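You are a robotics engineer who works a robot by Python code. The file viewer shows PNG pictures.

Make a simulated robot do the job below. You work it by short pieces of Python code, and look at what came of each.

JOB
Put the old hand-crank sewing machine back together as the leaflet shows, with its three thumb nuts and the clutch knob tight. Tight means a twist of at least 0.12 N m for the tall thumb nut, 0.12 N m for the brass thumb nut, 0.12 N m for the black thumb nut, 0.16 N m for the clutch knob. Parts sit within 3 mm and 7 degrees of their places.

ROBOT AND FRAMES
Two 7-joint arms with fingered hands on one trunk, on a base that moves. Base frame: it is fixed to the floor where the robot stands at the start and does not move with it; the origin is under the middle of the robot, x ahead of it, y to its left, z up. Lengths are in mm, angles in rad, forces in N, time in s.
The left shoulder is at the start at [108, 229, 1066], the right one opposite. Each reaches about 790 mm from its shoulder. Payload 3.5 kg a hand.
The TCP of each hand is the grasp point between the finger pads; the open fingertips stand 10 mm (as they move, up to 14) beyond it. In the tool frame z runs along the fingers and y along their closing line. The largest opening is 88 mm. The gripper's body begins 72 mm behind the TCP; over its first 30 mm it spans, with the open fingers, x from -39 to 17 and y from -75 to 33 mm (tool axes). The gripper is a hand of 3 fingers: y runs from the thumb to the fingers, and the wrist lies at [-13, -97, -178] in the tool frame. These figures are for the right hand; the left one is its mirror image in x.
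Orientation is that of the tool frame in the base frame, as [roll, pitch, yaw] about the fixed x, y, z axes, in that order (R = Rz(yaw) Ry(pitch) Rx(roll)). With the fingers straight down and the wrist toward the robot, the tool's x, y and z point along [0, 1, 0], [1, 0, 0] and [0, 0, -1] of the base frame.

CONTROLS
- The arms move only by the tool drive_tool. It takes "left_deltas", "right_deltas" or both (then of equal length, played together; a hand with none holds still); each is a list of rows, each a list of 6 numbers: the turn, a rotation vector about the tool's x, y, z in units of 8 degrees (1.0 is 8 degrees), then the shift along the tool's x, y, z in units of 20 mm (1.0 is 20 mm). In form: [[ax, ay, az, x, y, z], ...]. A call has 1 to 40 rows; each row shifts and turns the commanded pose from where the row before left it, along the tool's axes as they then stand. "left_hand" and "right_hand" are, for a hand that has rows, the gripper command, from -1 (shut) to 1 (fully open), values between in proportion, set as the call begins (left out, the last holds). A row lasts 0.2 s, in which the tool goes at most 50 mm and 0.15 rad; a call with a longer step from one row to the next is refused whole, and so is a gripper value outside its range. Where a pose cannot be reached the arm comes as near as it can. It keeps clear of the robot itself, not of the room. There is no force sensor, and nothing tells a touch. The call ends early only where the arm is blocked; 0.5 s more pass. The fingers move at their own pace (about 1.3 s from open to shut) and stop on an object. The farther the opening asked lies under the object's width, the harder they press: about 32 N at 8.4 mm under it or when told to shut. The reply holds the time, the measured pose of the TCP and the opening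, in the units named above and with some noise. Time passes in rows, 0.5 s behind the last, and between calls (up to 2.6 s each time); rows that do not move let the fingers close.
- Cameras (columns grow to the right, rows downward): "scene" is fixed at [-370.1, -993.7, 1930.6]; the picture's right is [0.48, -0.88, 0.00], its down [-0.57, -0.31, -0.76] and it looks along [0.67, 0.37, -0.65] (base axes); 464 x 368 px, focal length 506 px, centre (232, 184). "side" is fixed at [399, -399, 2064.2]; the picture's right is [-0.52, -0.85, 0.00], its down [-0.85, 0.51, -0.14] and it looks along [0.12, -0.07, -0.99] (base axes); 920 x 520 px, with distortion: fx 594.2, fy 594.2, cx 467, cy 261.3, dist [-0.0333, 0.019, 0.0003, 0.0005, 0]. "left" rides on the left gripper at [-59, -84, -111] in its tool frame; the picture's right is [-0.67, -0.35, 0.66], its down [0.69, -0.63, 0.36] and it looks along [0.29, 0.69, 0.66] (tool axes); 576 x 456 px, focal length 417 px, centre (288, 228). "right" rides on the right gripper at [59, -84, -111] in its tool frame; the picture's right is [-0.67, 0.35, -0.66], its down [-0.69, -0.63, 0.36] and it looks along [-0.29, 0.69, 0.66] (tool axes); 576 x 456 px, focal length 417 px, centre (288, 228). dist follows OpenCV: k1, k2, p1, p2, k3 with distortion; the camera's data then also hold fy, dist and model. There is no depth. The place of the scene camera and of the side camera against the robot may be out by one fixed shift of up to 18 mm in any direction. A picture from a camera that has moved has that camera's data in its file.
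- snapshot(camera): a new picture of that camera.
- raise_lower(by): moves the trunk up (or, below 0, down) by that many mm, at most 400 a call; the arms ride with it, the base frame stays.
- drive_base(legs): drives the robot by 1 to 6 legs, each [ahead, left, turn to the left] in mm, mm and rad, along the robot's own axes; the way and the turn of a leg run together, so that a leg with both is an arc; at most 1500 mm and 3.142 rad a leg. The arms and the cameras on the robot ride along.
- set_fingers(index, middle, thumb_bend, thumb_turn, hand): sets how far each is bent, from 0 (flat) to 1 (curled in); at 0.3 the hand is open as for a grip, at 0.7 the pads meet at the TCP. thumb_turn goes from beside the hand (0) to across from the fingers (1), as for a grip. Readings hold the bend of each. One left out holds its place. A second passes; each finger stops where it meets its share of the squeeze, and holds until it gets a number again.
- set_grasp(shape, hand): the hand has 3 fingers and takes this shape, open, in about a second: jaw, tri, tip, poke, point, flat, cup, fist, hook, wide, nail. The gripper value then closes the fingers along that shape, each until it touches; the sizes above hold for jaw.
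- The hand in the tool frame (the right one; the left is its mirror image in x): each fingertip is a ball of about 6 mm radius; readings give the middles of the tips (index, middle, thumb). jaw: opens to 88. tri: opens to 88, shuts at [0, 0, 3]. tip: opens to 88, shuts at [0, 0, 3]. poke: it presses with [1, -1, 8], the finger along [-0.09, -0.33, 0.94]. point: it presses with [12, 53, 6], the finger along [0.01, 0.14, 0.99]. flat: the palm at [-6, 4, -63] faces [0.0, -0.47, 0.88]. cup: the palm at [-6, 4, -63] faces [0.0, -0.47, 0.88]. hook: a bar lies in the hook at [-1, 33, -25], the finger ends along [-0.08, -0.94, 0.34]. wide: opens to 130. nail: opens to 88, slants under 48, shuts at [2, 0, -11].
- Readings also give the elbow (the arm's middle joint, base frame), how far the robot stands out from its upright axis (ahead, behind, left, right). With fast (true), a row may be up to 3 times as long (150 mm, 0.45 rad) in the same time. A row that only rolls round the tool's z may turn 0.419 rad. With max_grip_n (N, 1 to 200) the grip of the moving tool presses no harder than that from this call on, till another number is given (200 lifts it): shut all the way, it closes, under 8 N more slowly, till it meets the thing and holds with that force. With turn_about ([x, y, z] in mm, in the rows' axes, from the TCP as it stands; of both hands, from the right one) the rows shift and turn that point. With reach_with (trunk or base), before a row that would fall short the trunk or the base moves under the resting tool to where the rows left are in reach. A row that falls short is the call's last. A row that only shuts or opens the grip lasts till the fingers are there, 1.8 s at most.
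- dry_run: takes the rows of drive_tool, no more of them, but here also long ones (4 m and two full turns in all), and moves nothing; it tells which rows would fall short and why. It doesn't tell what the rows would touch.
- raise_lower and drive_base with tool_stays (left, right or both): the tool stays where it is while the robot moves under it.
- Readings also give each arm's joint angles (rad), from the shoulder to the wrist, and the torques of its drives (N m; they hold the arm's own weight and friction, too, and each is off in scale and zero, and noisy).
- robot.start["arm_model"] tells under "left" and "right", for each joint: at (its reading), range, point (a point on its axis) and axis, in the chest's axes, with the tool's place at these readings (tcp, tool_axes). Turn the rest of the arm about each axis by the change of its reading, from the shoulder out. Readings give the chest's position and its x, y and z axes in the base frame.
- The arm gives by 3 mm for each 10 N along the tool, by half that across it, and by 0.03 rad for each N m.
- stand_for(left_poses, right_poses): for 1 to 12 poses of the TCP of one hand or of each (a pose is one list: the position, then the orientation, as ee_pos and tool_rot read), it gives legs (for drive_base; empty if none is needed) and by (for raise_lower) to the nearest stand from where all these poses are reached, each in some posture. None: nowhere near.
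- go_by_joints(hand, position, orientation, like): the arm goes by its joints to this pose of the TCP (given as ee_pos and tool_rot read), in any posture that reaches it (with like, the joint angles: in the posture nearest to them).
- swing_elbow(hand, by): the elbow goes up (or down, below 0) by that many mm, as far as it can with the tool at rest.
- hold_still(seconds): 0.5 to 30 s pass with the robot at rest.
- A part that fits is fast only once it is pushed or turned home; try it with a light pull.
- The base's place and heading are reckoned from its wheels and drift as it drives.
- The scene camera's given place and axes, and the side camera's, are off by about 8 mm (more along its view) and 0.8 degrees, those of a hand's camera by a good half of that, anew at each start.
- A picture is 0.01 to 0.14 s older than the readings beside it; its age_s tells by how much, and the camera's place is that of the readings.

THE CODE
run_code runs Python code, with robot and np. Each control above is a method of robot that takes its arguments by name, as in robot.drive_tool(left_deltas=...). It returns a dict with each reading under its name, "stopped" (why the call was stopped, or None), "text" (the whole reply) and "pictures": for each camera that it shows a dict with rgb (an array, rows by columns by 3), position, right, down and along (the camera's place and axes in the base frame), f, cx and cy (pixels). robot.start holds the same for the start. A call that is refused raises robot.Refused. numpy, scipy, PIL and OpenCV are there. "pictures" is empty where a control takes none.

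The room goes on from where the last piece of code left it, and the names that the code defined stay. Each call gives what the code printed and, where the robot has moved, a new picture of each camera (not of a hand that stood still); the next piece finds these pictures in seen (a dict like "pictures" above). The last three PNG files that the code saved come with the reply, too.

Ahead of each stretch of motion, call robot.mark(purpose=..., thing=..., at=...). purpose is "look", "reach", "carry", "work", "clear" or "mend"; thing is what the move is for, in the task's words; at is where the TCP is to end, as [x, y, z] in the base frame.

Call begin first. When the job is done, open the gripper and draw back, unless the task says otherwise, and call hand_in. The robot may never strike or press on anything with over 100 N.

Request:
begin()

```text
The code runs in /workdir/runs/start0.
clock: 0.0
left_ee_pos: [440.5, -50.2, 1275.6]
left_tool_rot: [-3.141, -0.001, 1.572]
left_width: 87.7
left_shape: jaw
left_bend: [0.3, 0.3, 0.3, 0.97]
left_fingertips: [[-4.9, 48.6, 1.7], [8.9, 50.5, 2.7], [-0.3, -50.7, 0.9]]
left_joint angles: [2.869, 0.618, -1.494, 1.145, 2.669, -2.154, 1.895]
left_joint torques: [7.89, 5.66, 3.06, -3.75, -0.38, 0.0, 0.01]
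left_elbow: [262.8, 208.4, 1324.2]
right_ee_pos: [392.9, -401.3, 1267.8]
right_tool_rot: [3.14, 0.001, 1.573]
right_width: 87.3
right_shape: jaw
right_bend: [0.3, 0.3, 0.3, 0.97]
right_fingertips: [[4.8, 49.1, 1.9], [-9.1, 50.4, 3.1], [0.7, -49.6, 1.3]]
right_joint angles: [0.656, 2.299, 0.386, 1.393, 2.857, -2.094, 0.969]
right_joint torques: [2.79, 8.71, 3.21, -2.18, -0.08, 0.27, 0.08]
right_elbow: [102.2, -461.1, 1239.1]
trunk travel left (down, up): [-128.0, 327.0]
robot x, y, heading: [-0.2, -1.0, -0.0]
stands out: [506.0, 255.0, 287.0, 536.0]
chest position: [56.5, 0.0, 1041.4]
chest axes: [[0.9601, 0.0004, -0.2797], [0.0, 1.0, 0.0016], [0.2797, -0.0015, 0.9601]]
at 0 s; pictures: scene, right, left, side
```

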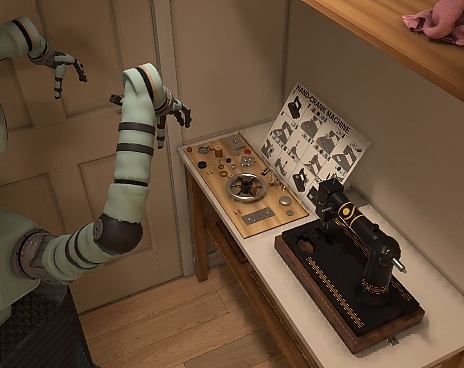

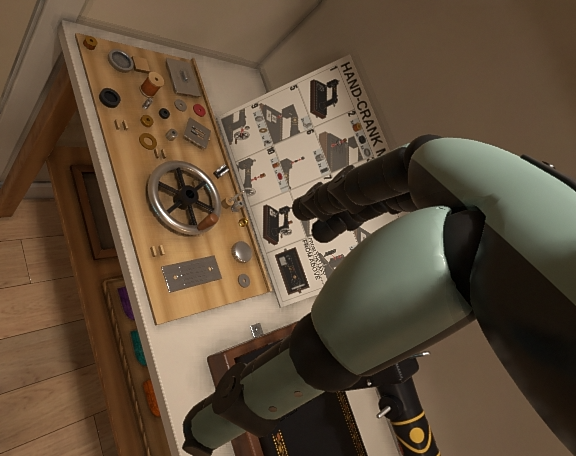

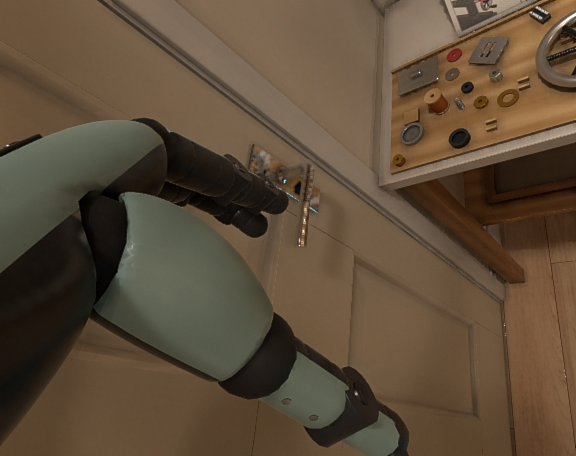

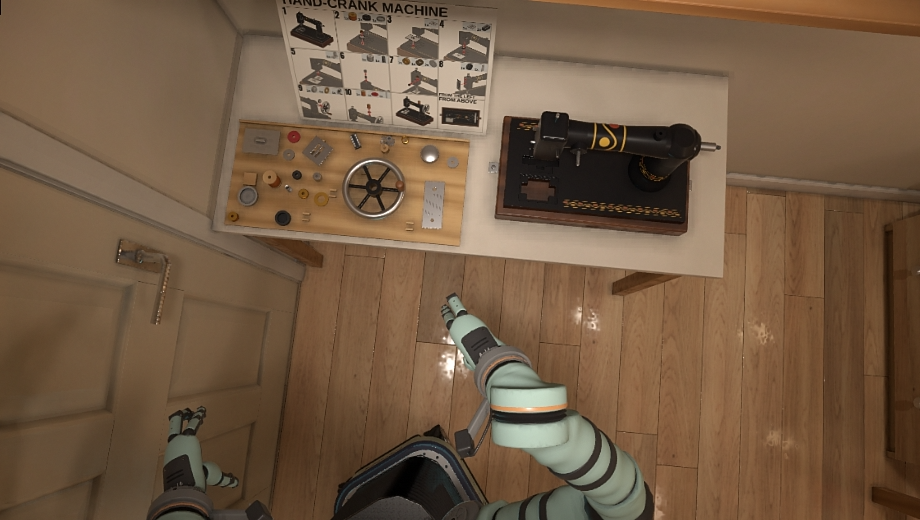

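```python
import numpy as np, cv2, os
from PIL import Image
print(os.getcwd(), os.listdir('.'))
print(robot.start.keys())
P=robot.start['pictures']
for k,v in P.items():
    print(k,{a:(b if a!='rgb' else b.shape) for a,b in v.items()})
def crop(rgb,box,s,name,interp=cv2.INTER_CUBIC):
    x0,y0,x1,y1=box
    im=cv2.resize(np.ascontiguousarray(rgb[y0:y1,x0:x1]),None,fx=s,fy=s,interpolation=interp)
    Image.fromarray(im).save(name)
crop(P['side']['rgb'],(270,0,510,140),6,'a.png')
crop(P['side']['rgb'],(215,110,480,255),6,'b.png')
crop(P['side']['rgb'],(480,90,740,250),5,'c.png')
print(robot.start['arm_model'])
```

```text
/workdir/runs/start0 ['now.json', '.link', '.new', '.mark', '.shown', 'printed.txt', 'pics']
dict_keys(['stopped', 'text', 'clock', 'left_ee_pos', 'left_tool_rot', 'left_width', 'left_shape', 'left_bend', 'left_fingertips', 'left_joint angles', 'left_joint torques', 'left_elbow', 'right_ee_pos', 'right_tool_rot', 'right_width', 'right_shape', 'right_bend', 'right_fingertips', 'right_joint angles', 'right_joint torques', 'right_elbow', 'trunk travel left (down, up)', 'robot x, y, heading', 'stands out', 'chest position', 'chest axes', 'pictures', 'arm_model'])
scene {'position': array([-370.1, -993.7, 1930.6]), 'right': array([ 0.4839, -0.8751,  0.    ]), 'down': array([-0.5674, -0.3138, -0.7613]), 'along': array([ 0.6662,  0.3684, -0.6484]), 'f': 505.5, 'cx': 232.0, 'cy': 184.0, 'age_s': 0.036, 'rgb': (368, 464, 3)}
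right {'position': array([ 308.3, -342. , 1379.1]), 'right': array([ 0.3495, -0.6682,  0.6568]), 'down': array([-0.6273, -0.6876, -0.3656]), 'along': array([ 0.6959, -0.2843, -0.6595]), 'f': 417.2, 'cx': 288.0, 'cy': 228.0, 'age_s': 0.025, 'rgb': (456, 576, 3)}
left {'position': array([ 357.2, -108.9, 1386.3]), 'right': array([-0.3484, -0.6703, -0.6553]), 'down': array([-0.6305,  0.6849, -0.3652]), 'along': array([ 0.6936,  0.2859, -0.6613]), 'f': 417.2, 'cx': 288.0, 'cy': 228.0, 'age_s': 0.048, 'rgb': (456, 576, 3)}
side {'position': array([ 399. , -399. , 2064.2]), 'right': array([-0.5203, -0.854 ,  0.    ]), 'down': array([-0.8451,  0.5148, -0.1442]), 'along': array([ 0.1232, -0.075 , -0.9895]), 'f': 594.2, 'cx': 467.0, 'cy': 261.3, 'fy': 594.2, 'dist': array([-0.0333,  0.019 ,  0.0003,  0.0005,  0.    ]), 'model': 'radial', 'age_s': 0.065, 'rgb': (520, 920, 3)}
{'left': {'at': [2.86984, 0.61767, -1.4933, 1.14441, 2.66878, -2.15374, 1.8949], 'range': [[-1.15192, 2.96706], [-0.40143, 2.56563], [-2.56563, 2.56563], [0.03491, 2.51327], [-2.86234, 2.86234], [-2.86234, 2.86234], [-3.00197, 3.00197]], 'point': [[36.6, 174.6, 0.3], [41.9, 230.5, 37.5], [64.7, 233.2, 124.9], [118.0, 210.5, 329.6], [134.8, 141.1, 393.7], [156.6, -33.5, 476.4], [200.7, -33.6, 443.6]], 'axis': [[0.0005, -0.9558, -0.2941], [-0.9641, -0.0785, 0.2536], [-0.2521, -0.0293, -0.9673], [0.9677, 0.0011, -0.2522], [-0.1119, 0.898, -0.4256], [-0.8911, 0.2748, -0.3611], [-0.8025, 0.0017, 0.5966]], 'slides': [False, False, False, False, False, False, False], 'tcp': [299.7, -46.6, 333.1], 'tool_axes': [[0.0, 1.0, -0.0029], [0.9595, 0.0008, 0.2819], [0.2819, -0.0028, -0.9594]]}, 'right': {'at': [0.65555, 2.2986, 0.38537, 1.39347, 2.85641, -2.0944, 0.96936], 'range': [[-1.15192, 2.96706], [-0.40143, 2.56563], [-2.56563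, 2.56563], [0.03491, 2.51327], [-2.86234, 2.86234], [-2.86234, 2.86234], [-3.00197, 3.00197]], 'point': [[36.5, -171.4, 0.8], [48.6, -237.5, 4.9], [25.5, -307.2, 57.6], [-13.1, -458.3, 202.3], [20.1, -458.9, 292.3], [111.6, -409.4, 456.5], [155.8, -409.5, 423.8]], 'axis': [[-0.0013, -0.9549, 0.297], [-0.7911, -0.1807, -0.5845], [-0.255, -0.7711, 0.5835], [-0.8126, 0.4979, 0.3029], [0.4709, 0.2547, 0.8446], [0.8271, -0.4883, 0.2783], [0.8037, -0.0021, -0.595]], 'slides': [False, False, False, False, False, False, False], 'tcp': [255.0, -397.3, 313.5], 'tool_axes': [[-0.0006, 1.0, -0.0044], [0.9589, 0.0018, 0.2838], [0.2838, -0.004, -0.9589]]}}
at 0 s; pictures: a.png, b.png, c.png
```

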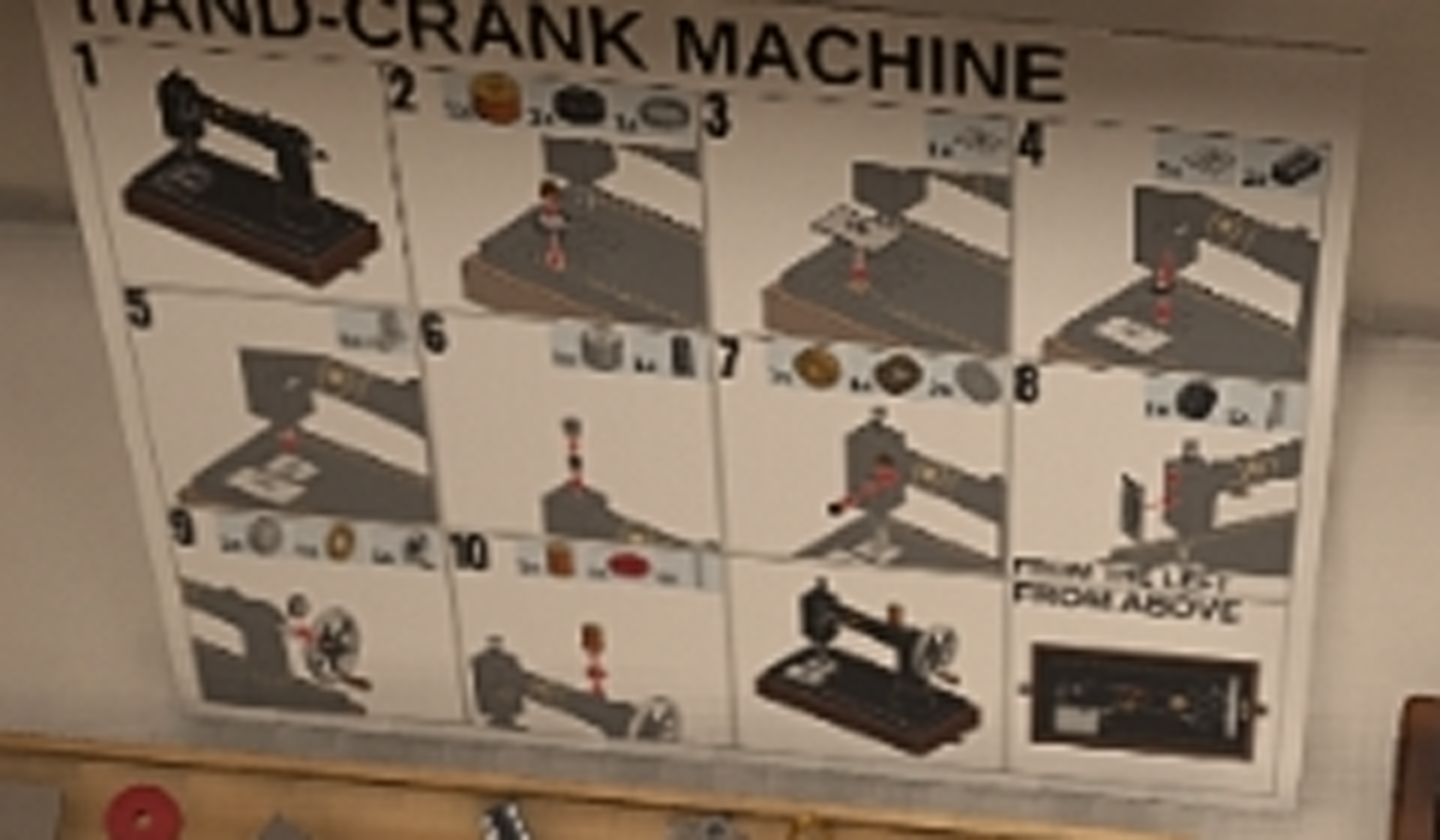

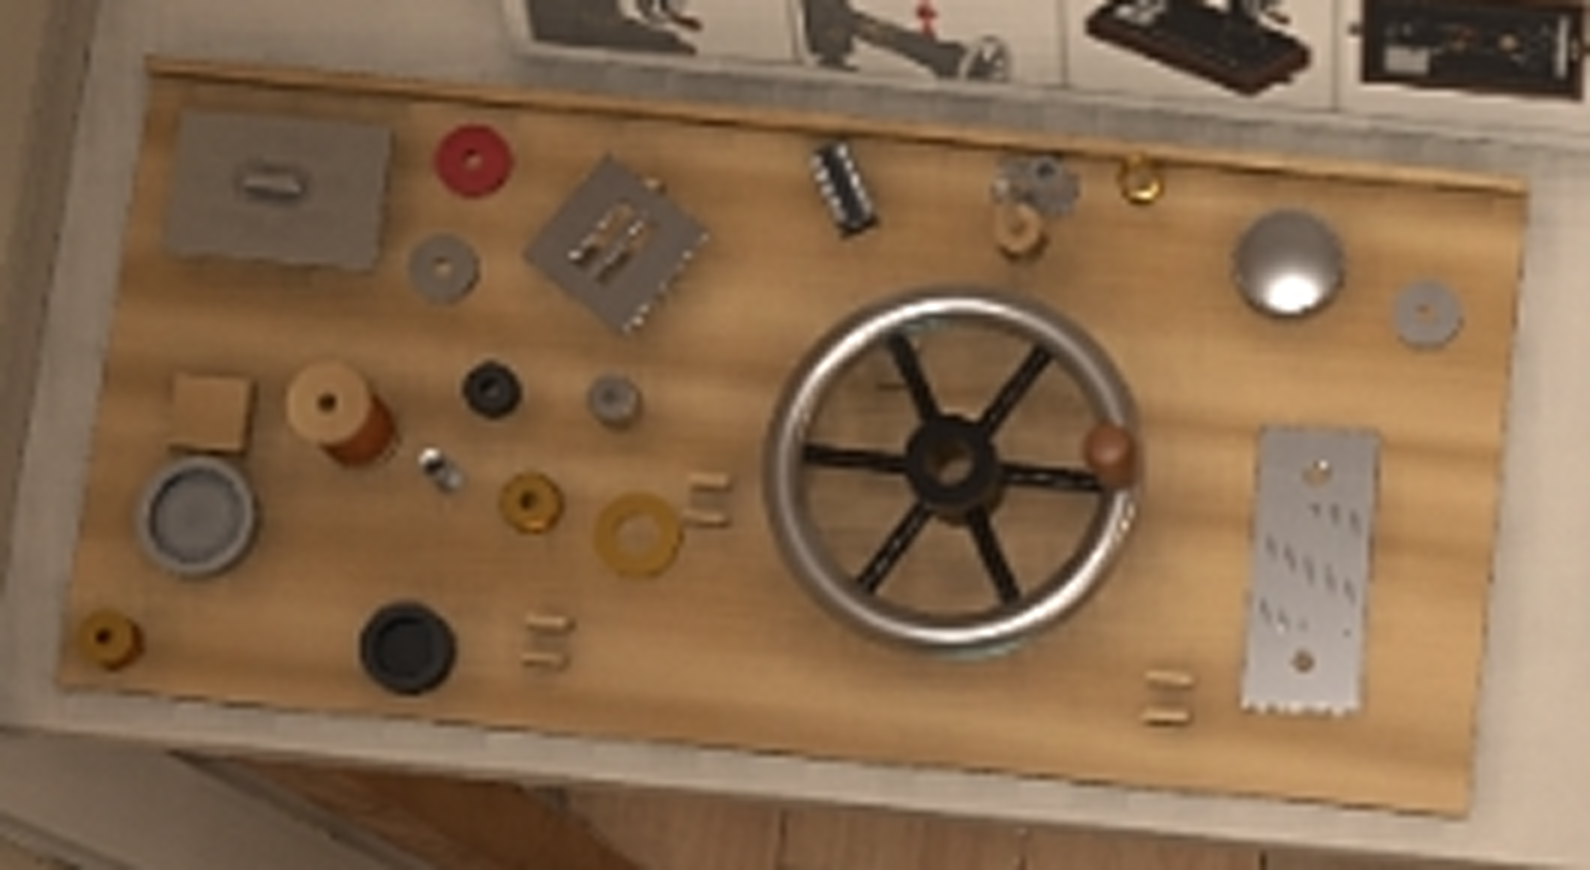

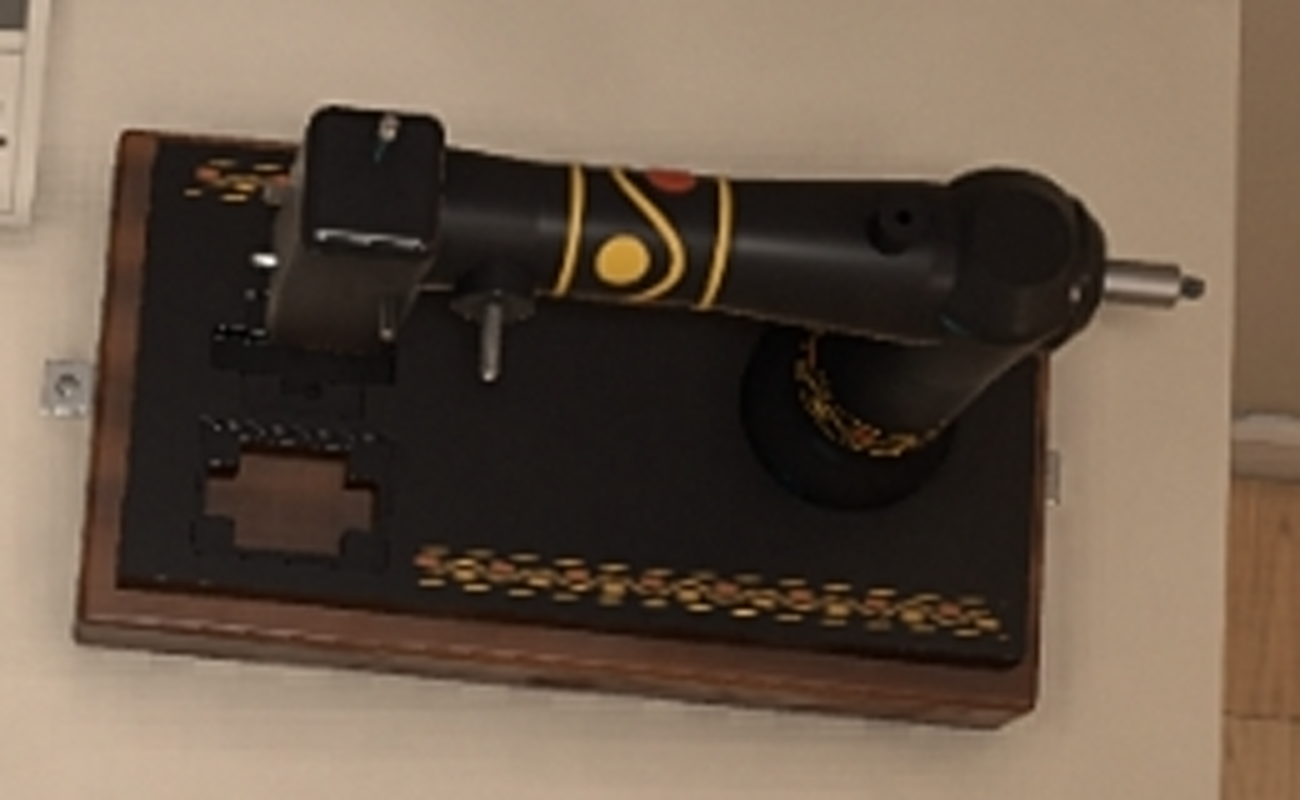

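```python
def snap(cam,n=1):
    acc=None
    for i in range(n):
        r=robot.snapshot(camera=cam)
        p=r['pictures'][cam]
        acc=p['rgb'].astype(float) if acc is None else acc+p['rgb']
    p=dict(p); p['rgb']=(acc/n).round().astype(np.uint8); p['r']=r
    return p
S0=snap('side',6); print(S0['r']['text'])
C0=snap('scene',6); R0=snap('right',6); L0=snap('left',6)
print(R0['r']['clock'])
crop(R0['rgb'],(210,50,400,310),5,'a.png')
crop(R0['rgb'],(60,20,290,330),4,'b.png')
crop(C0['rgb'],(170,70,440,368),4,'c.png')
```

```text
taken
Traceback (most recent call last):
  File "code2", line 12, in <module>
    print(R0['r']['clock'])
          ~~~~~~~^^^^^^^^^
KeyError: 'clock'
at 0 s; pictures: none, as the robot has not moved
```

```python
print(R0['r'].keys())
crop(R0['rgb'],(210,50,400,310),5,'a.png')
crop(R0['rgb'],(60,20,290,330),4,'b.png')
crop(C0['rgb'],(170,70,440,368),4,'c.png')
```

```text
dict_keys(['stopped', 'text', 'taken', 'pictures'])
at 0 s; pictures: a.png, b.png, c.png
```

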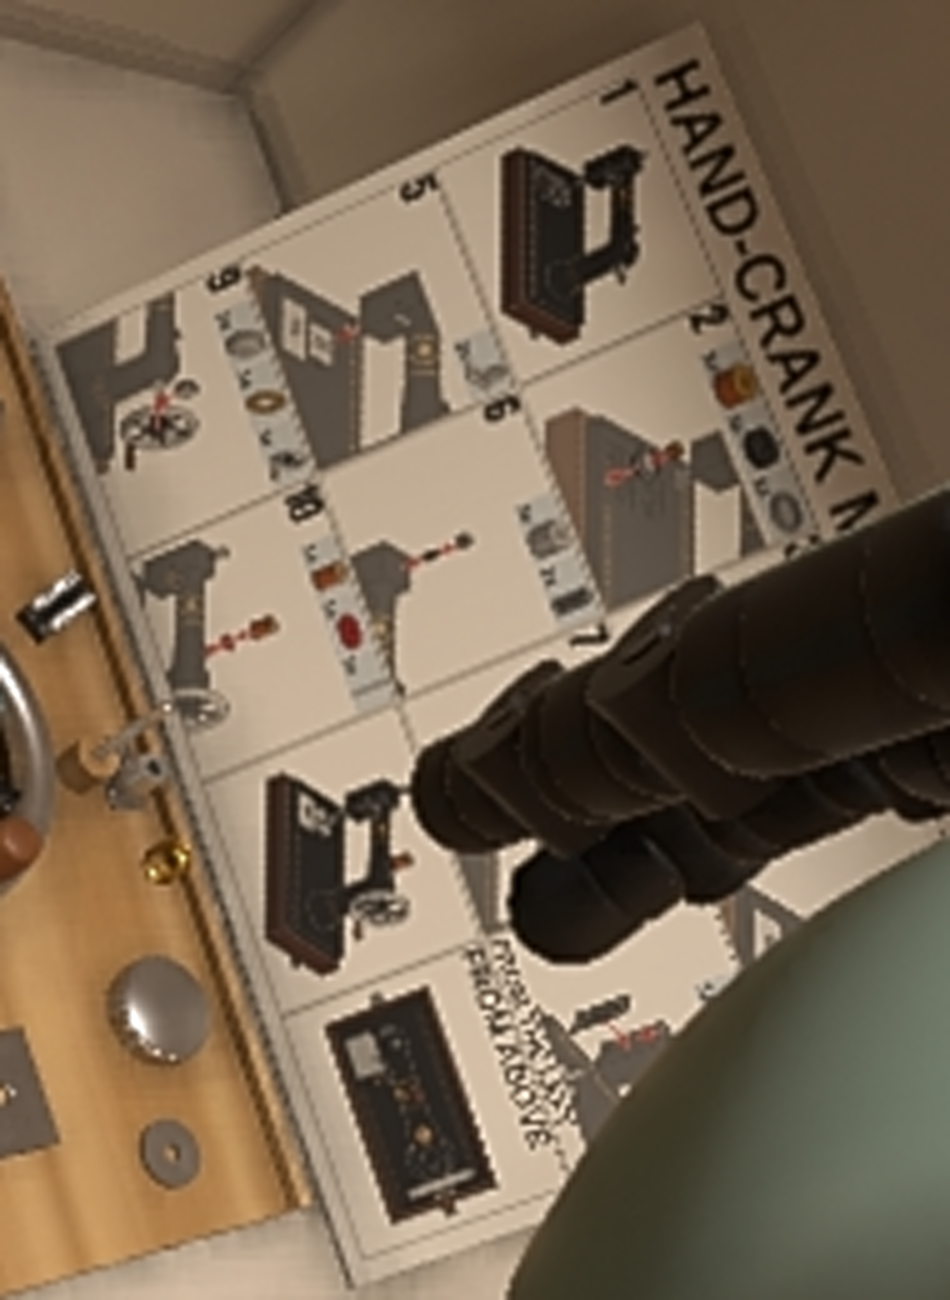

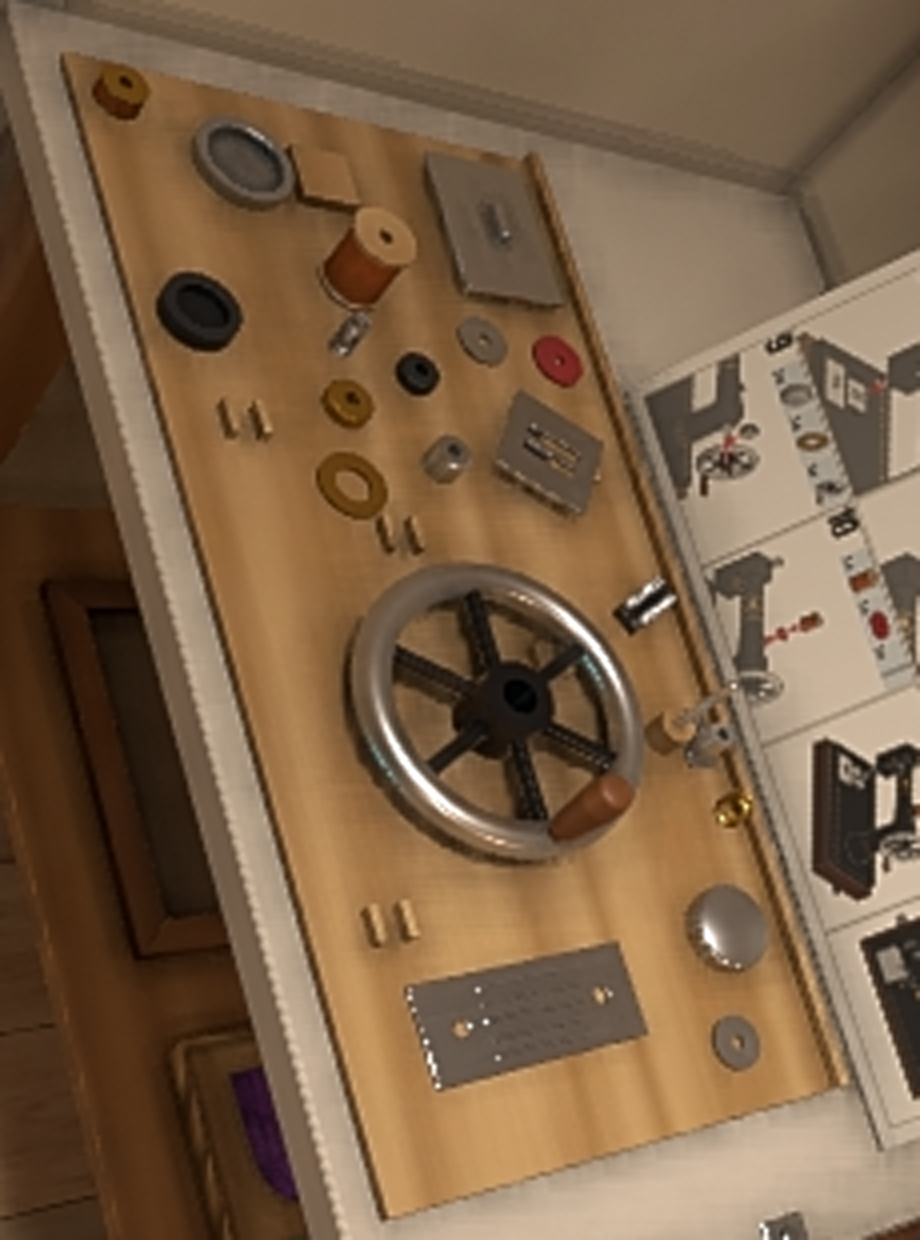

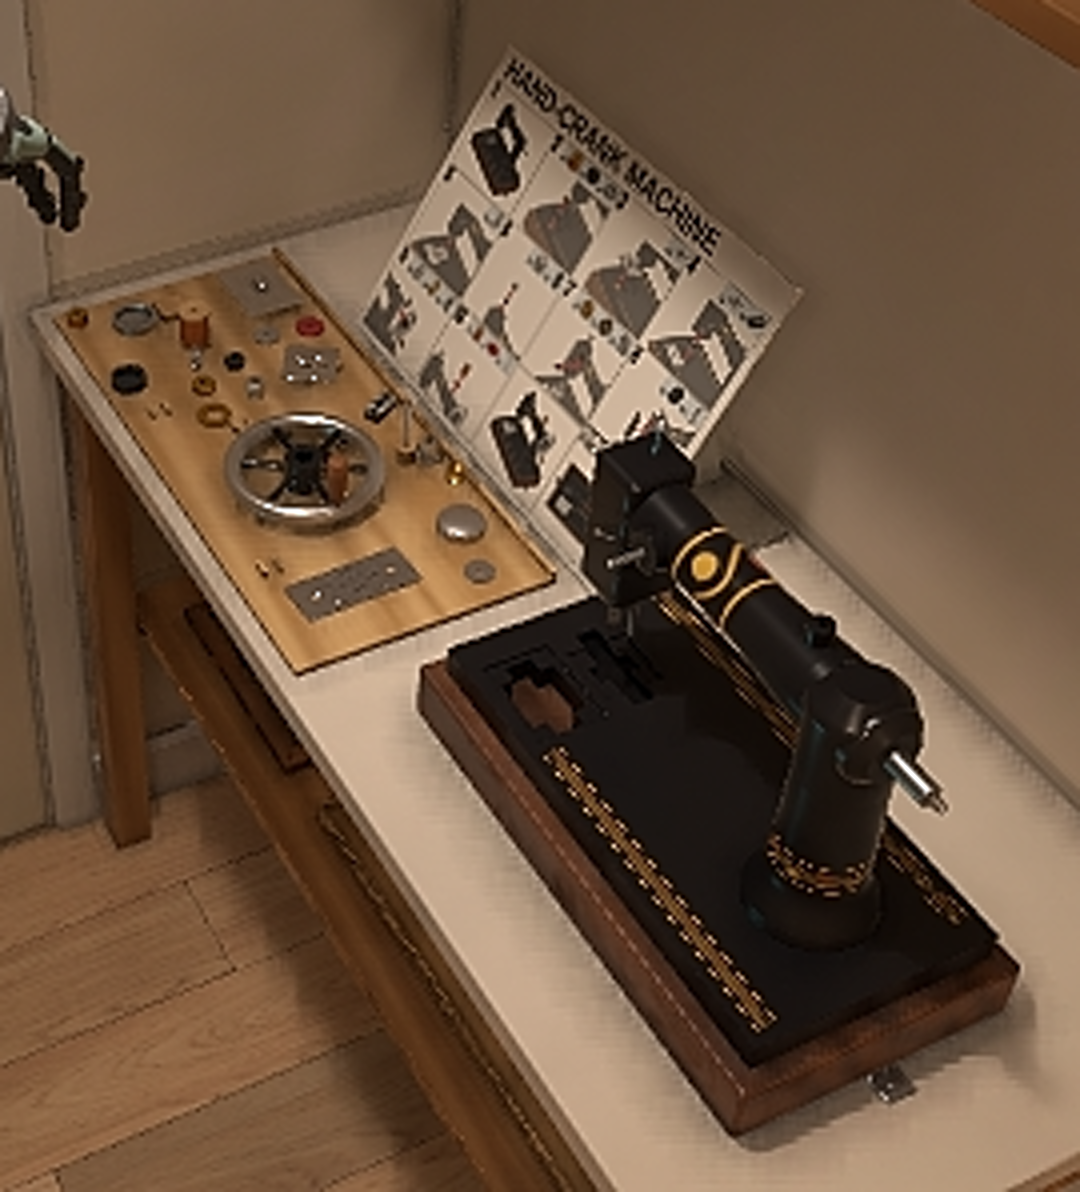

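```python
lib=r'''
import numpy as np, cv2
from PIL import Image, ImageDraw
from scipy.spatial.transform import Rotation as Rot
from scipy.optimize import least_squares
np.set_printoptions(precision=2,suppress=True,linewidth=160)
def camR(p): return np.array([p['right'],p['down'],p['along']],float)
def Kof(p): return np.array([[p['f'],0,p['cx']],[0,p.get('fy',p['f']),p['cy']],[0,0,1.]])
def ray(p,uv):
    uv=np.array(uv,float)
    if 'dist' in p and p['dist'] is not None:
        n=cv2.undistortPoints(uv.reshape(1,1,2),Kof(p),np.array(p['dist'],float)).ravel()
    else: n=(uv-[p['cx'],p['cy']])/p['f']
    d=camR(p).T@np.array([n[0],n[1],1.]); return np.array(p['position'],float),d/np.linalg.norm(d)
def proj(p,X):
    X=np.array(X,float); one=X.ndim==1; X=X.reshape(-1,3)
    c=(X-p['position'])@camR(p).T
    x=c[:,0]/c[:,2]; y=c[:,1]/c[:,2]
    if 'dist' in p and p['dist'] is not None:
        k1,k2,p1,p2,k3=p['dist']; r2=x*x+y*y; g=1+k1*r2+k2*r2**2+k3*r2**3
        x,y=x*g+2*p1*x*y+p2*(r2+2*x*x), y*g+p1*(r2+2*y*y)+2*p2*x*y
    o=np.stack([x*p['f']+p['cx'],y*p.get('fy',p['f'])+p['cy']],1)
    return o[0] if one else o
def tri(obs):
    A=np.zeros((3,3));b=np.zeros(3);L=[]
    for p,uv in obs:
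        o,d=ray(p,uv);M=np.eye(3)-np.outer(d,d);A+=M;b+=M@o;L.append((o,M))
    X=np.linalg.solve(A,b)
    return X,np.array([np.linalg.norm(M@(X-o)) for o,M in L])
def onz(p,uv,z):
    o,d=ray(p,uv); return o+d*(z-o[2])/d[2]
def onplane(p,uv,P0,n):
    o,d=ray(p,uv); return o+d*np.dot(np.array(P0)-o,n)/np.dot(d,n)
def uncrop(uv,box,s): return (np.array(uv,float)+0.5)/s-0.5+np.array(box[:2])
'''
open('lib0.py','w').write(lib); exec(lib)
bS=((215,110),6); bR=((60,20),4); bC=((170,70),4); bM=((480,90),5)
def U(uv,b): return uncrop(uv,b[0],b[1])
pts={'board FL':[(S0,U((56,686),bS)),(R0,U((62,54),bR)),(C0,U((48,308),bC))],
'board FR':[(S0,U((1467,815),bS)),(R0,U((384,1218),bR)),(C0,U((298,672),bC))],
'board BR':[(S0,U((1528,180),bS)),(R0,U((846,1080),bR)),(C0,U((555,578),bC))],
'felt':[(S0,U((473,160),bS)),(R0,U((557,360),bR)),(C0,U((310,326),bC))],
'disc2':[(S0,U((1427,313),bS)),(R0,U((737,1042),bR)),(C0,U((480,571),bC))],
'washer':[(S0,U((638,533),bS)),(R0,U((352,484),bR)),(C0,U((215,415),bC))],
'spool top':[(S0,U((327,402),bS)),(R0,U((387,236),bR)),(C0,U((194,309),bC))],
'hub top':[(S0,U((952,461),bS)),(R0,U((518,693),bR))],
'shaft end':[(S0,U((1203,288),bM)),(C0,U((942,808),bC))],
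'stud top':[(S0,U((389,120),bM)),(C0,U((659,428),bC))],
'tens end':[(S0,U((489,378),bM)),(C0,U((610,565),bC))],
'spoolhole':[(S0,U((903,216),bM)),(C0,U((821,622),bC))],
'base FR top':[(S0,U((1036,706),bM)),(C0,U((744,1098),bC))],
'base FL top':[(S0,U((78,620),bM)),(C0,U((420,668),bC))],
'bed FR':[(S0,U((1020,658),bM)),(C0,U((752,1053),bC))],
'bed FL':[(S0,U((120,578),bM)),(C0,U((450,650),bC))],
}
for k,o in pts.items():
    print(k,*tri(o))
    if len(o)==3: print('     S+C',tri([o[0],o[2]])[0],' S+R',tri(o[:2])[0],'R+C',tri(o[1:])[0])
```

```text
board FL [904.61 -71.81 782.67] [9.97 8.56 5.04]
     S+C [902.01 -78.14 792.84]  S+R [914.64 -68.12 764.77] R+C [895.99 -71.11 788.42]
board FR [ 597.5  -495.92  775.77] [ 4.36 11.31  8.42]
     S+C [ 597.61 -500.22  787.12]  S+R [ 606.79 -501.32  731.18] R+C [ 597.18 -493.66  775.3 ]
board BR [ 790.47 -637.5   783.25] [6.81 7.58 4.97]
     S+C [ 786.63 -639.7   795.45]  S+R [ 801.94 -646.55  756.85] R+C [ 789.67 -633.94  782.77]
felt [1005.61 -300.99  778.54] [8.88 7.48 4.41]
     S+C [ 999.33 -306.71  790.98]  S+R [1016.4  -301.41  762.01] R+C [1008.25 -295.54  774.91]
disc2 [ 766.08 -579.59  782.31] [5.91 9.61 6.78]
     S+C [ 763.14 -582.38  795.76]  S+R [ 778.33 -587.6   750.23] R+C [ 764.93 -576.55  782.29]
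washer [ 848.09 -284.52  775.56] [7.78 8.23 3.84]
     S+C [ 844.46 -290.37  786.25]  S+R [ 856.2  -283.64  758.29] R+C [ 852.08 -278.91  770.29]
spool top [ 936.2  -214.35  813.87] [8.25 6.71 3.11]
     S+C [ 932.15 -219.93  822.72]  S+R [ 942.88 -213.74  803.11] R+C [ 941.3  -207.8   808.16]
hub top [ 810.83 -399.53  785.77] [6.15 6.15]
shaft end [ 467.31 -976.55 1038.7 ] [1.1 1.1]
stud top [ 657.23 -737.15 1086.62] [4.28 4.28]
tens end [ 573.54 -738.25 1030.83] [0.23 0.23]
spoolhole [ 540.07 -878.93 1076.46] [0.15 0.15]
base FR top [ 367.99 -923.66  841.08] [3.54 3.54]
base FL top [ 609.18 -597.32  830.41] [0.48 0.48]
bed FR [ 388.06 -920.22  859.98] [2.25 2.25]
bed FL [ 611.21 -618.06  857.82] [1.42 1.42]
at 0 s; pictures: none, as the robot has not moved
```

```python
import time
crop(S0['rgb'],(0,150,520,520),3,'a.png')
crop(S0['rgb'],(480,0,920,330),3,'b.png')
crop(C0['rgb'],(0,0,464,368),3,'c.png')
print(open('now.json').read()[:600]); print(os.listdir('pics')[:20])
```

```text
{"scene": "pics/001_scene", "right": "pics/001_right", "left": "pics/001_left", "side": "pics/001_side"}
['001_scene.png', '014_right.json', '001_right.png', '025_left.png', '015_right.json', '016_right.json', '002_side.png', '024_left.png', '009_scene.png', '000_scene.png', '002_side.json', '013_scene.png', '003_side.png', '005_side.png', '010_scene.png', '000_left.json', '011_scene.png', '018_right.png', '001_right.json', '015_right.png']
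at 0 s; pictures: a.png, b.png, c.png
```

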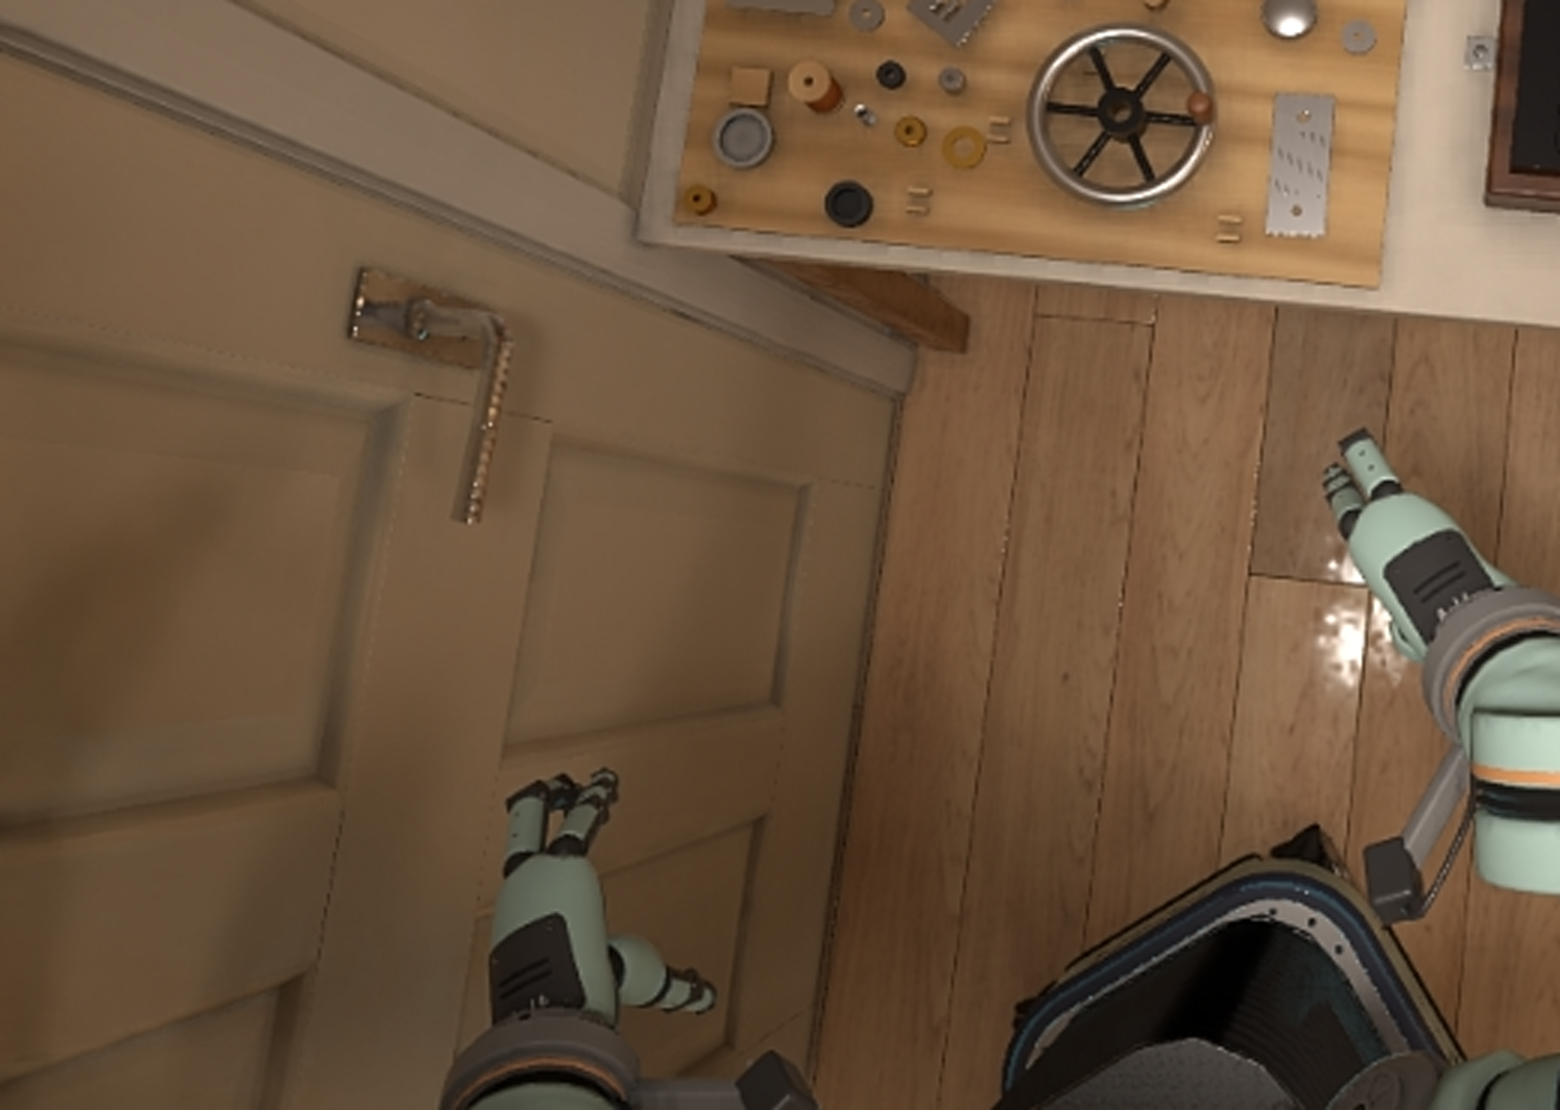

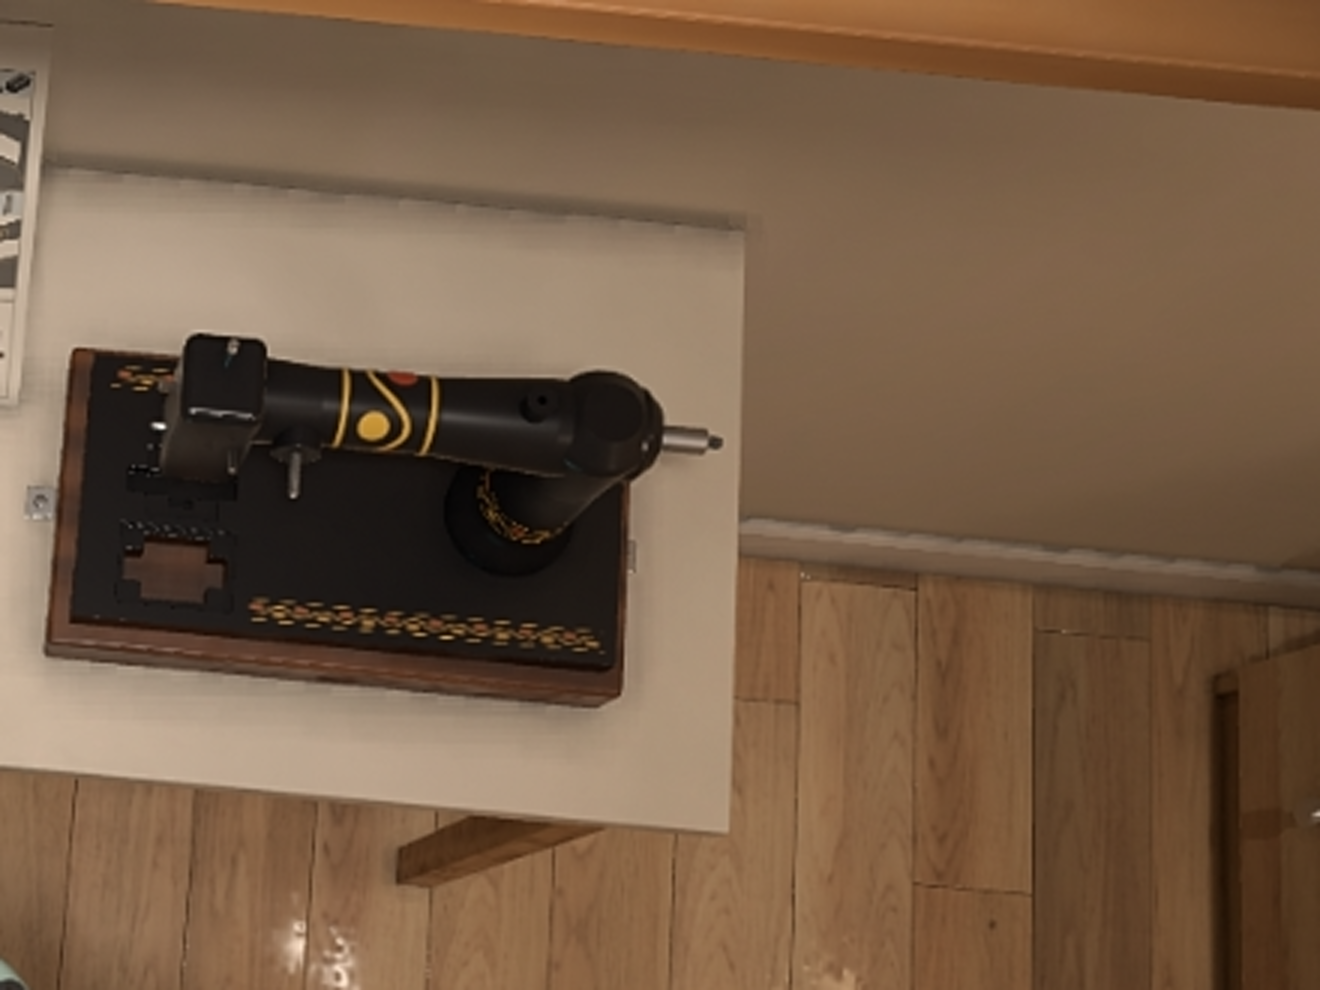

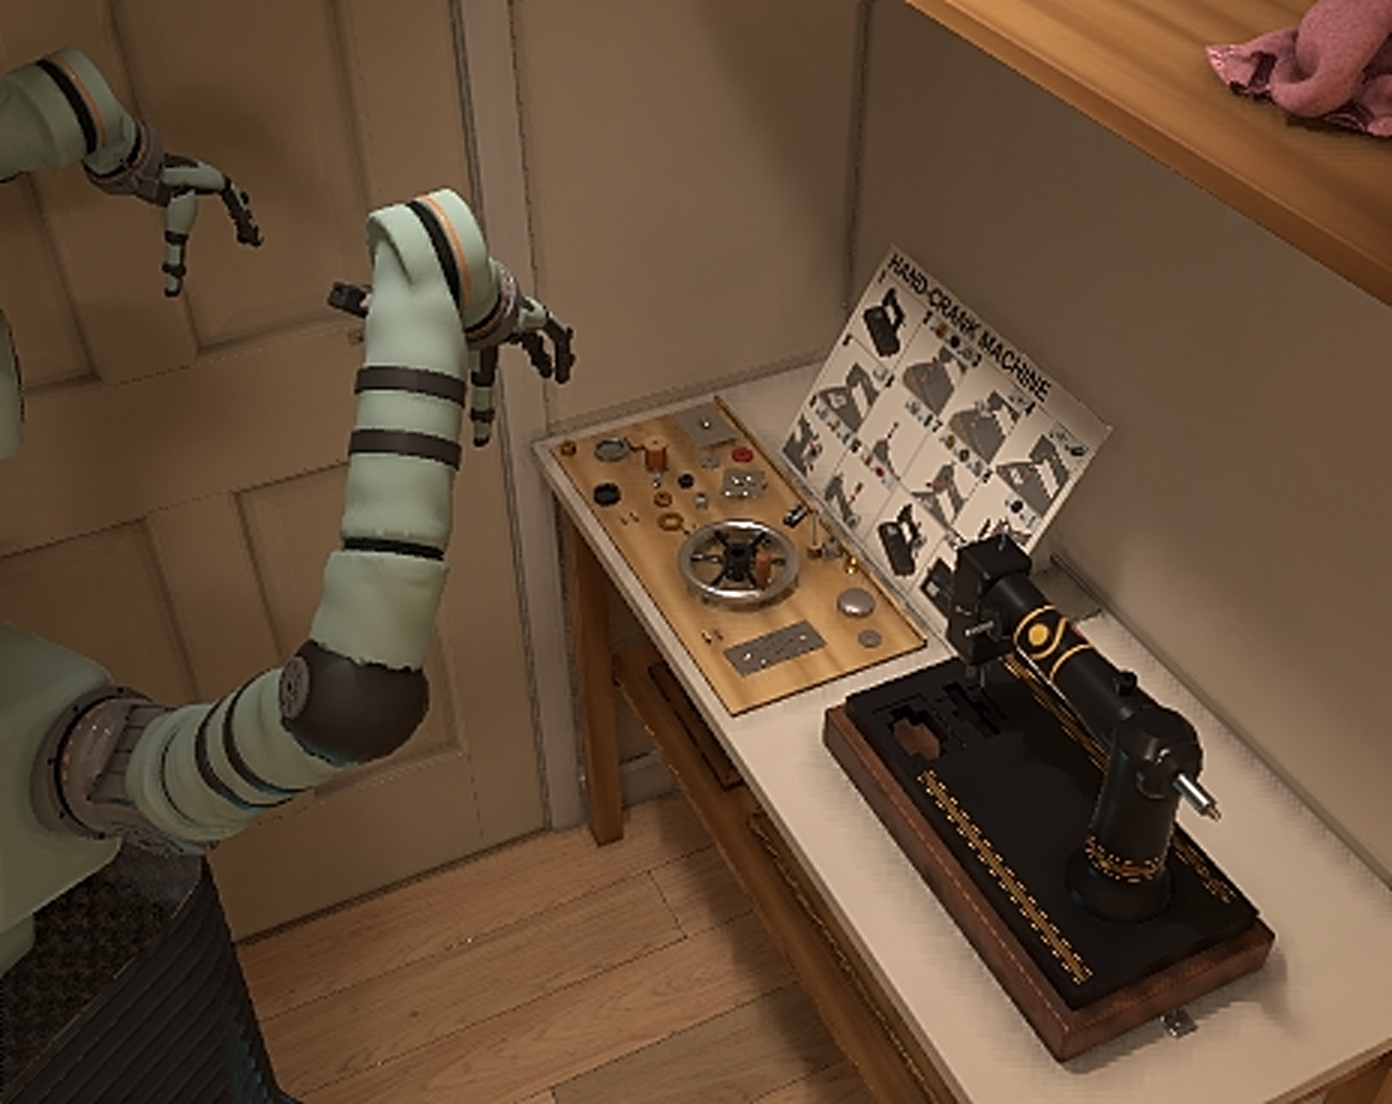

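```python
H0=-0.627
def Rz(a): return Rot.from_euler('z',a).as_matrix()
def T(X): return Rz(-H0)@np.array(X)
bA=((0,150),3); bB=((480,0),3); bD=((0,0),3)
print('door foot',T(onz(S0,U((897,400),bA),0)),T(onz(S0,U((812,1080),bA),0)),T(onz(C0,U((550,830),bD),0)),T(onz(C0,U((240,945),bD),0)))
X,e=tri([(S0,U((467,520),bA)),(L0,(302,246))]);print('handle end',T(X),e)
X,e=tri([(S0,U((500,330),bA)),(L0,(310,168))]);print('handle bend',T(X),e)
for uv in[(1313,828),(1018,1008)]:
    print('base corner',[onz(S0,U(uv,bA),z) for z in(50,150,250)])
print('table',[T(onz(S0,U(uv,bB),775)) for uv in[(728,832),(744,232),(50,165)]],T(onz(S0,U((640,240),bA),775)))
print('leg',T(onz(S0,U((398,882),bB),0)),T(onz(S0,U((965,350),bA),0)))
# shelf lower front edge
for z in (1300,1400,1500,1600):
    print(z,T(onz(S0,U((1319,108),bB),z)),T(onz(S0,U((250,8),bB),z)),T(onz(C0,U((905,3),bD),z)),T(onz(C0,U((1390,305),bD),z)))
for k,o in pts.items(): print(k,T(tri(o)[0]))
X,e=tri([(C0,U((893,246),bD)),(R0,U((697,22),((210,50),5)))]);print('leaflet TL',T(X),e)
X,e=tri([(C0,U((1110,428),bD)),(S0,U((1365,50),((270,0),6)))]);print('leaflet TR',T(X),e)
X,e=tri([(R0,U((353,1287),((210,50),5))),(S0,U((1298,808),((270,0),6)))]);print('leaflet BR',T(X),e)
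X,e=tri([(R0,U((40,335),((210,50),5))),(S0,U((180,728),((270,0),6)))]);print('leaflet BL',T(X),e)
```

```text
door foot [733.62 516.72   0.  ] [-29.34 522.36   0.  ] [737.58 505.93   0.  ] [236.14 498.22   0.  ]
handle end [556.54 477.55 988.18] [2.06 2.06]
handle bend [672.15 468.5  999.53] [2.51 2.51]
base corner [array([ 232.59, -182.79,   50.  ]), array([ 240.85, -193.52,  150.  ]), array([ 249.11, -204.26,  250.  ])]
base corner [array([235.23, 190.37,  50.  ]), array([243.36, 161.11, 150.  ]), array([251.49, 131.85, 250.  ])]
table [array([ 754.56, -635.41,  775.  ]), array([1222.65, -641.02,  775.  ]), array([1232.8 , -103.04,  775.  ])] [770.41 494.79 775.  ]
leg [ 783.82 -579.44    0.  ] [798.53 444.     0.  ]
1300 [1036.1  -683.91 1300.  ] [1043.57 -184.55 1300.  ] [1210.47  407.48 1300.  ] [1224.66 -310.35 1300.  ]
1400 [ 973.43 -606.06 1400.  ] [ 979.93 -172.05 1400.  ] [1063.44  180.82 1400.  ] [1075.38 -423.17 1400.  ]
1500 [ 910.77 -528.22 1500.  ] [ 916.28 -159.54 1500.  ] [ 916.42  -45.84 1500.  ] [ 926.1 -536.  1500. ]
1600 [ 848.1  -450.37 1600.  ] [ 852.64 -147.04 1600.  ] [ 769.39 -272.5  1600.  ] [ 776.83 -648.83 1600.  ]
board FL [774.68 472.6  782.67]
board FR [774.81 -51.03 775.77]
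board BR [1014.15  -52.45  783.25]
felt [990.93 346.27 778.54]
disc2 [960.42 -19.87 782.31]
washer [853.71 267.19 775.56]
spool top [883.9  375.71 813.87]
hub top [891.01 152.19 785.77]
shaft end [ 951.38 -516.62 1038.7 ]
stud top [ 964.71 -211.33 1086.62]
tens end [ 897.59 -261.32 1030.83]
spoolhole [ 953.03 -394.89 1076.46]
base FR top [ 839.92 -532.06  841.08]
base FL top [ 843.77 -126.28  830.41]
bed FR [ 854.16 -517.51  859.98]
bed FL [ 857.58 -141.89  857.82]
leaflet TL [1175.99  332.77 1039.19] [2.02 2.02]
leaflet TR [1172.39  -93.46 1057.25] [4.08 4.08]
leaflet BR [1050.2   -90.85  742.29] [2.71 2.71]
leaflet BL [1037.4   338.22  768.07] [3.74 3.74]
at 0 s; pictures: none, as the robot has not moved
```

```python
for i in range(4):
    p=robot.snapshot(camera='left')['pictures']['left']; print(p['position'],np.round(p['along'],4).tolist(),p['age_s'])
lib1=r'''
AM=robot.start['arm_model']
def fk(h,q,full=False):
    m=AM[h]; R=np.eye(3); t=np.zeros(3); P=[];A=[]
    for i in range(7):
        a=np.array(m['axis'][i]);a=a/np.linalg.norm(a);p=np.array(m['point'][i])
        P.append(R@p+t);A.append(R@a)
        th=q[i]-m['at'][i];K=np.array([[0,-a[2],a[1]],[a[2],0,-a[0]],[-a[1],a[0],0]])
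        Ri=np.eye(3)+np.sin(th)*K+(1-np.cos(th))*K@K
        t=R@(p-Ri@p)+t;R=R@Ri
    X=R@np.array(m['tcp'])+t;Rt=R@np.array(m['tool_axes']).T
    return (X,Rt,np.array(P),np.array(A)) if full else (X,Rt)
def rv(R): return Rot.from_matrix(R).as_rotvec()
def ik(h,X,R,q0,it=60,null=0.0):
    lo,hi=np.array(AM[h]['range']).T; q=np.array(q0,float)
    for k in range(it):
        x,r,P,A=fk(h,q,True)
        e=np.r_[(X-x),200*rv(R@r.T)]
        if np.linalg.norm(e)<0.2: break
        J=np.r_[np.cross(A,x-P).T,200*A.T]
        free=np.ones(7,bool)
        for _ in range(3):
            Jf=J*free
            dq=Jf.T@np.linalg.solve(Jf@Jf.T+100*np.eye(6),e)
            bad=((q<=lo+0.03)&(dq<0))|((q>=hi-0.03)&(dq>0))
            if not (bad&free).any(): break
            free&=~bad
        dq*=min(1,0.3/max(1e-9,np.abs(dq).max()))
        q=np.clip(q+dq,lo+0.03,hi-0.03)
    return q,np.linalg.norm(e)
'''
open('lib1.py','w').write(lib1); exec(lib1)
st=robot.start
Rc=np.array(st['chest axes']).T; pc=np.array(st['chest position'])
for h in('left','right'):
    x,r,Pj,A=fk(h,st[h+'_joint angles'],True)
    print(h,Rc@x+pc); print((Rc@Pj.T).T+pc)
    x,r,Pj,A=fk(h,np.zeros(7),True); print('zero',x);print(np.c_[Pj,A]);print(r)
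```

```text
[ 357.2 -108.9 1386.3] [0.6936, 0.2859, -0.6613] 0.048
[ 357.2 -108.9 1386.3] [0.6936, 0.2859, -0.6613] 0.048
[ 357.2 -108.9 1386.3] [0.6936, 0.2859, -0.6613] 0.048
[ 357.2 -108.9 1386.3] [0.6936, 0.2859, -0.6613] 0.048
left [ 437.77  -46.68 1276.85]
[[  91.72  174.61 1031.73]
 [ 107.23  230.46 1066.04]
 [ 153.63  233.08 1143.55]
 [ 262.22  210.17 1325.05]
 [ 296.37  140.67 1381.71]
 [ 340.62  -34.06 1454.58]
 [ 373.74  -34.04 1410.72]]
zero [   9.18  228.26 -787.2 ]
[[  36.6   174.6     0.3     0.     -0.96   -0.29]
 [  36.56  241.96    0.26    1.     -0.      0.  ]
 [  36.81  241.87  -90.1    -0.      0.      1.  ]
 [  66.34  241.62 -300.78   -0.     -1.      0.  ]
 [  37.65  241.48 -392.35   -0.      0.      1.  ]
 [  38.2   241.24 -586.77   -0.     -0.87    0.5 ]
 [  38.38  241.15 -641.73   -0.      0.      1.  ]]
[[ 0.   0.8 -0.6]
 [ 1.  -0.  -0. ]
 [-0.  -0.6 -0.8]]
right [ 388.85 -397.38 1270.88]
[[  91.77 -171.39 1031.68]
 [ 104.54 -237.49 1032.13]
 [  97.07 -307.26 1089.1 ]
 [ 100.4  -458.53 1238.64]
 [ 157.35 -459.24 1315.83]
 [ 290.96 -409.92 1448.13]
 [ 324.3  -409.91 1404.41]]
zero [   9.33 -227.2  -786.55]
[[  36.5  -171.4     0.8    -0.     -0.95    0.3 ]
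 [  36.49 -238.72    0.91   -1.      0.     -0.  ]
 [  36.7  -238.86  -89.47    0.     -0.     -1.  ]
 [  66.16 -239.15 -300.16   -0.     -1.      0.  ]
 [  37.61 -239.26 -391.74    0.     -0.     -1.  ]
 [  38.24 -239.53 -586.12    0.     -0.87   -0.5 ]
 [  38.44 -239.62 -641.1     0.     -0.     -1.  ]]
[[ 0.   0.8 -0.6]
 [ 1.  -0.  -0. ]
 [-0.  -0.6 -0.8]]
at 0 s; pictures: none, as the robot has not moved
```

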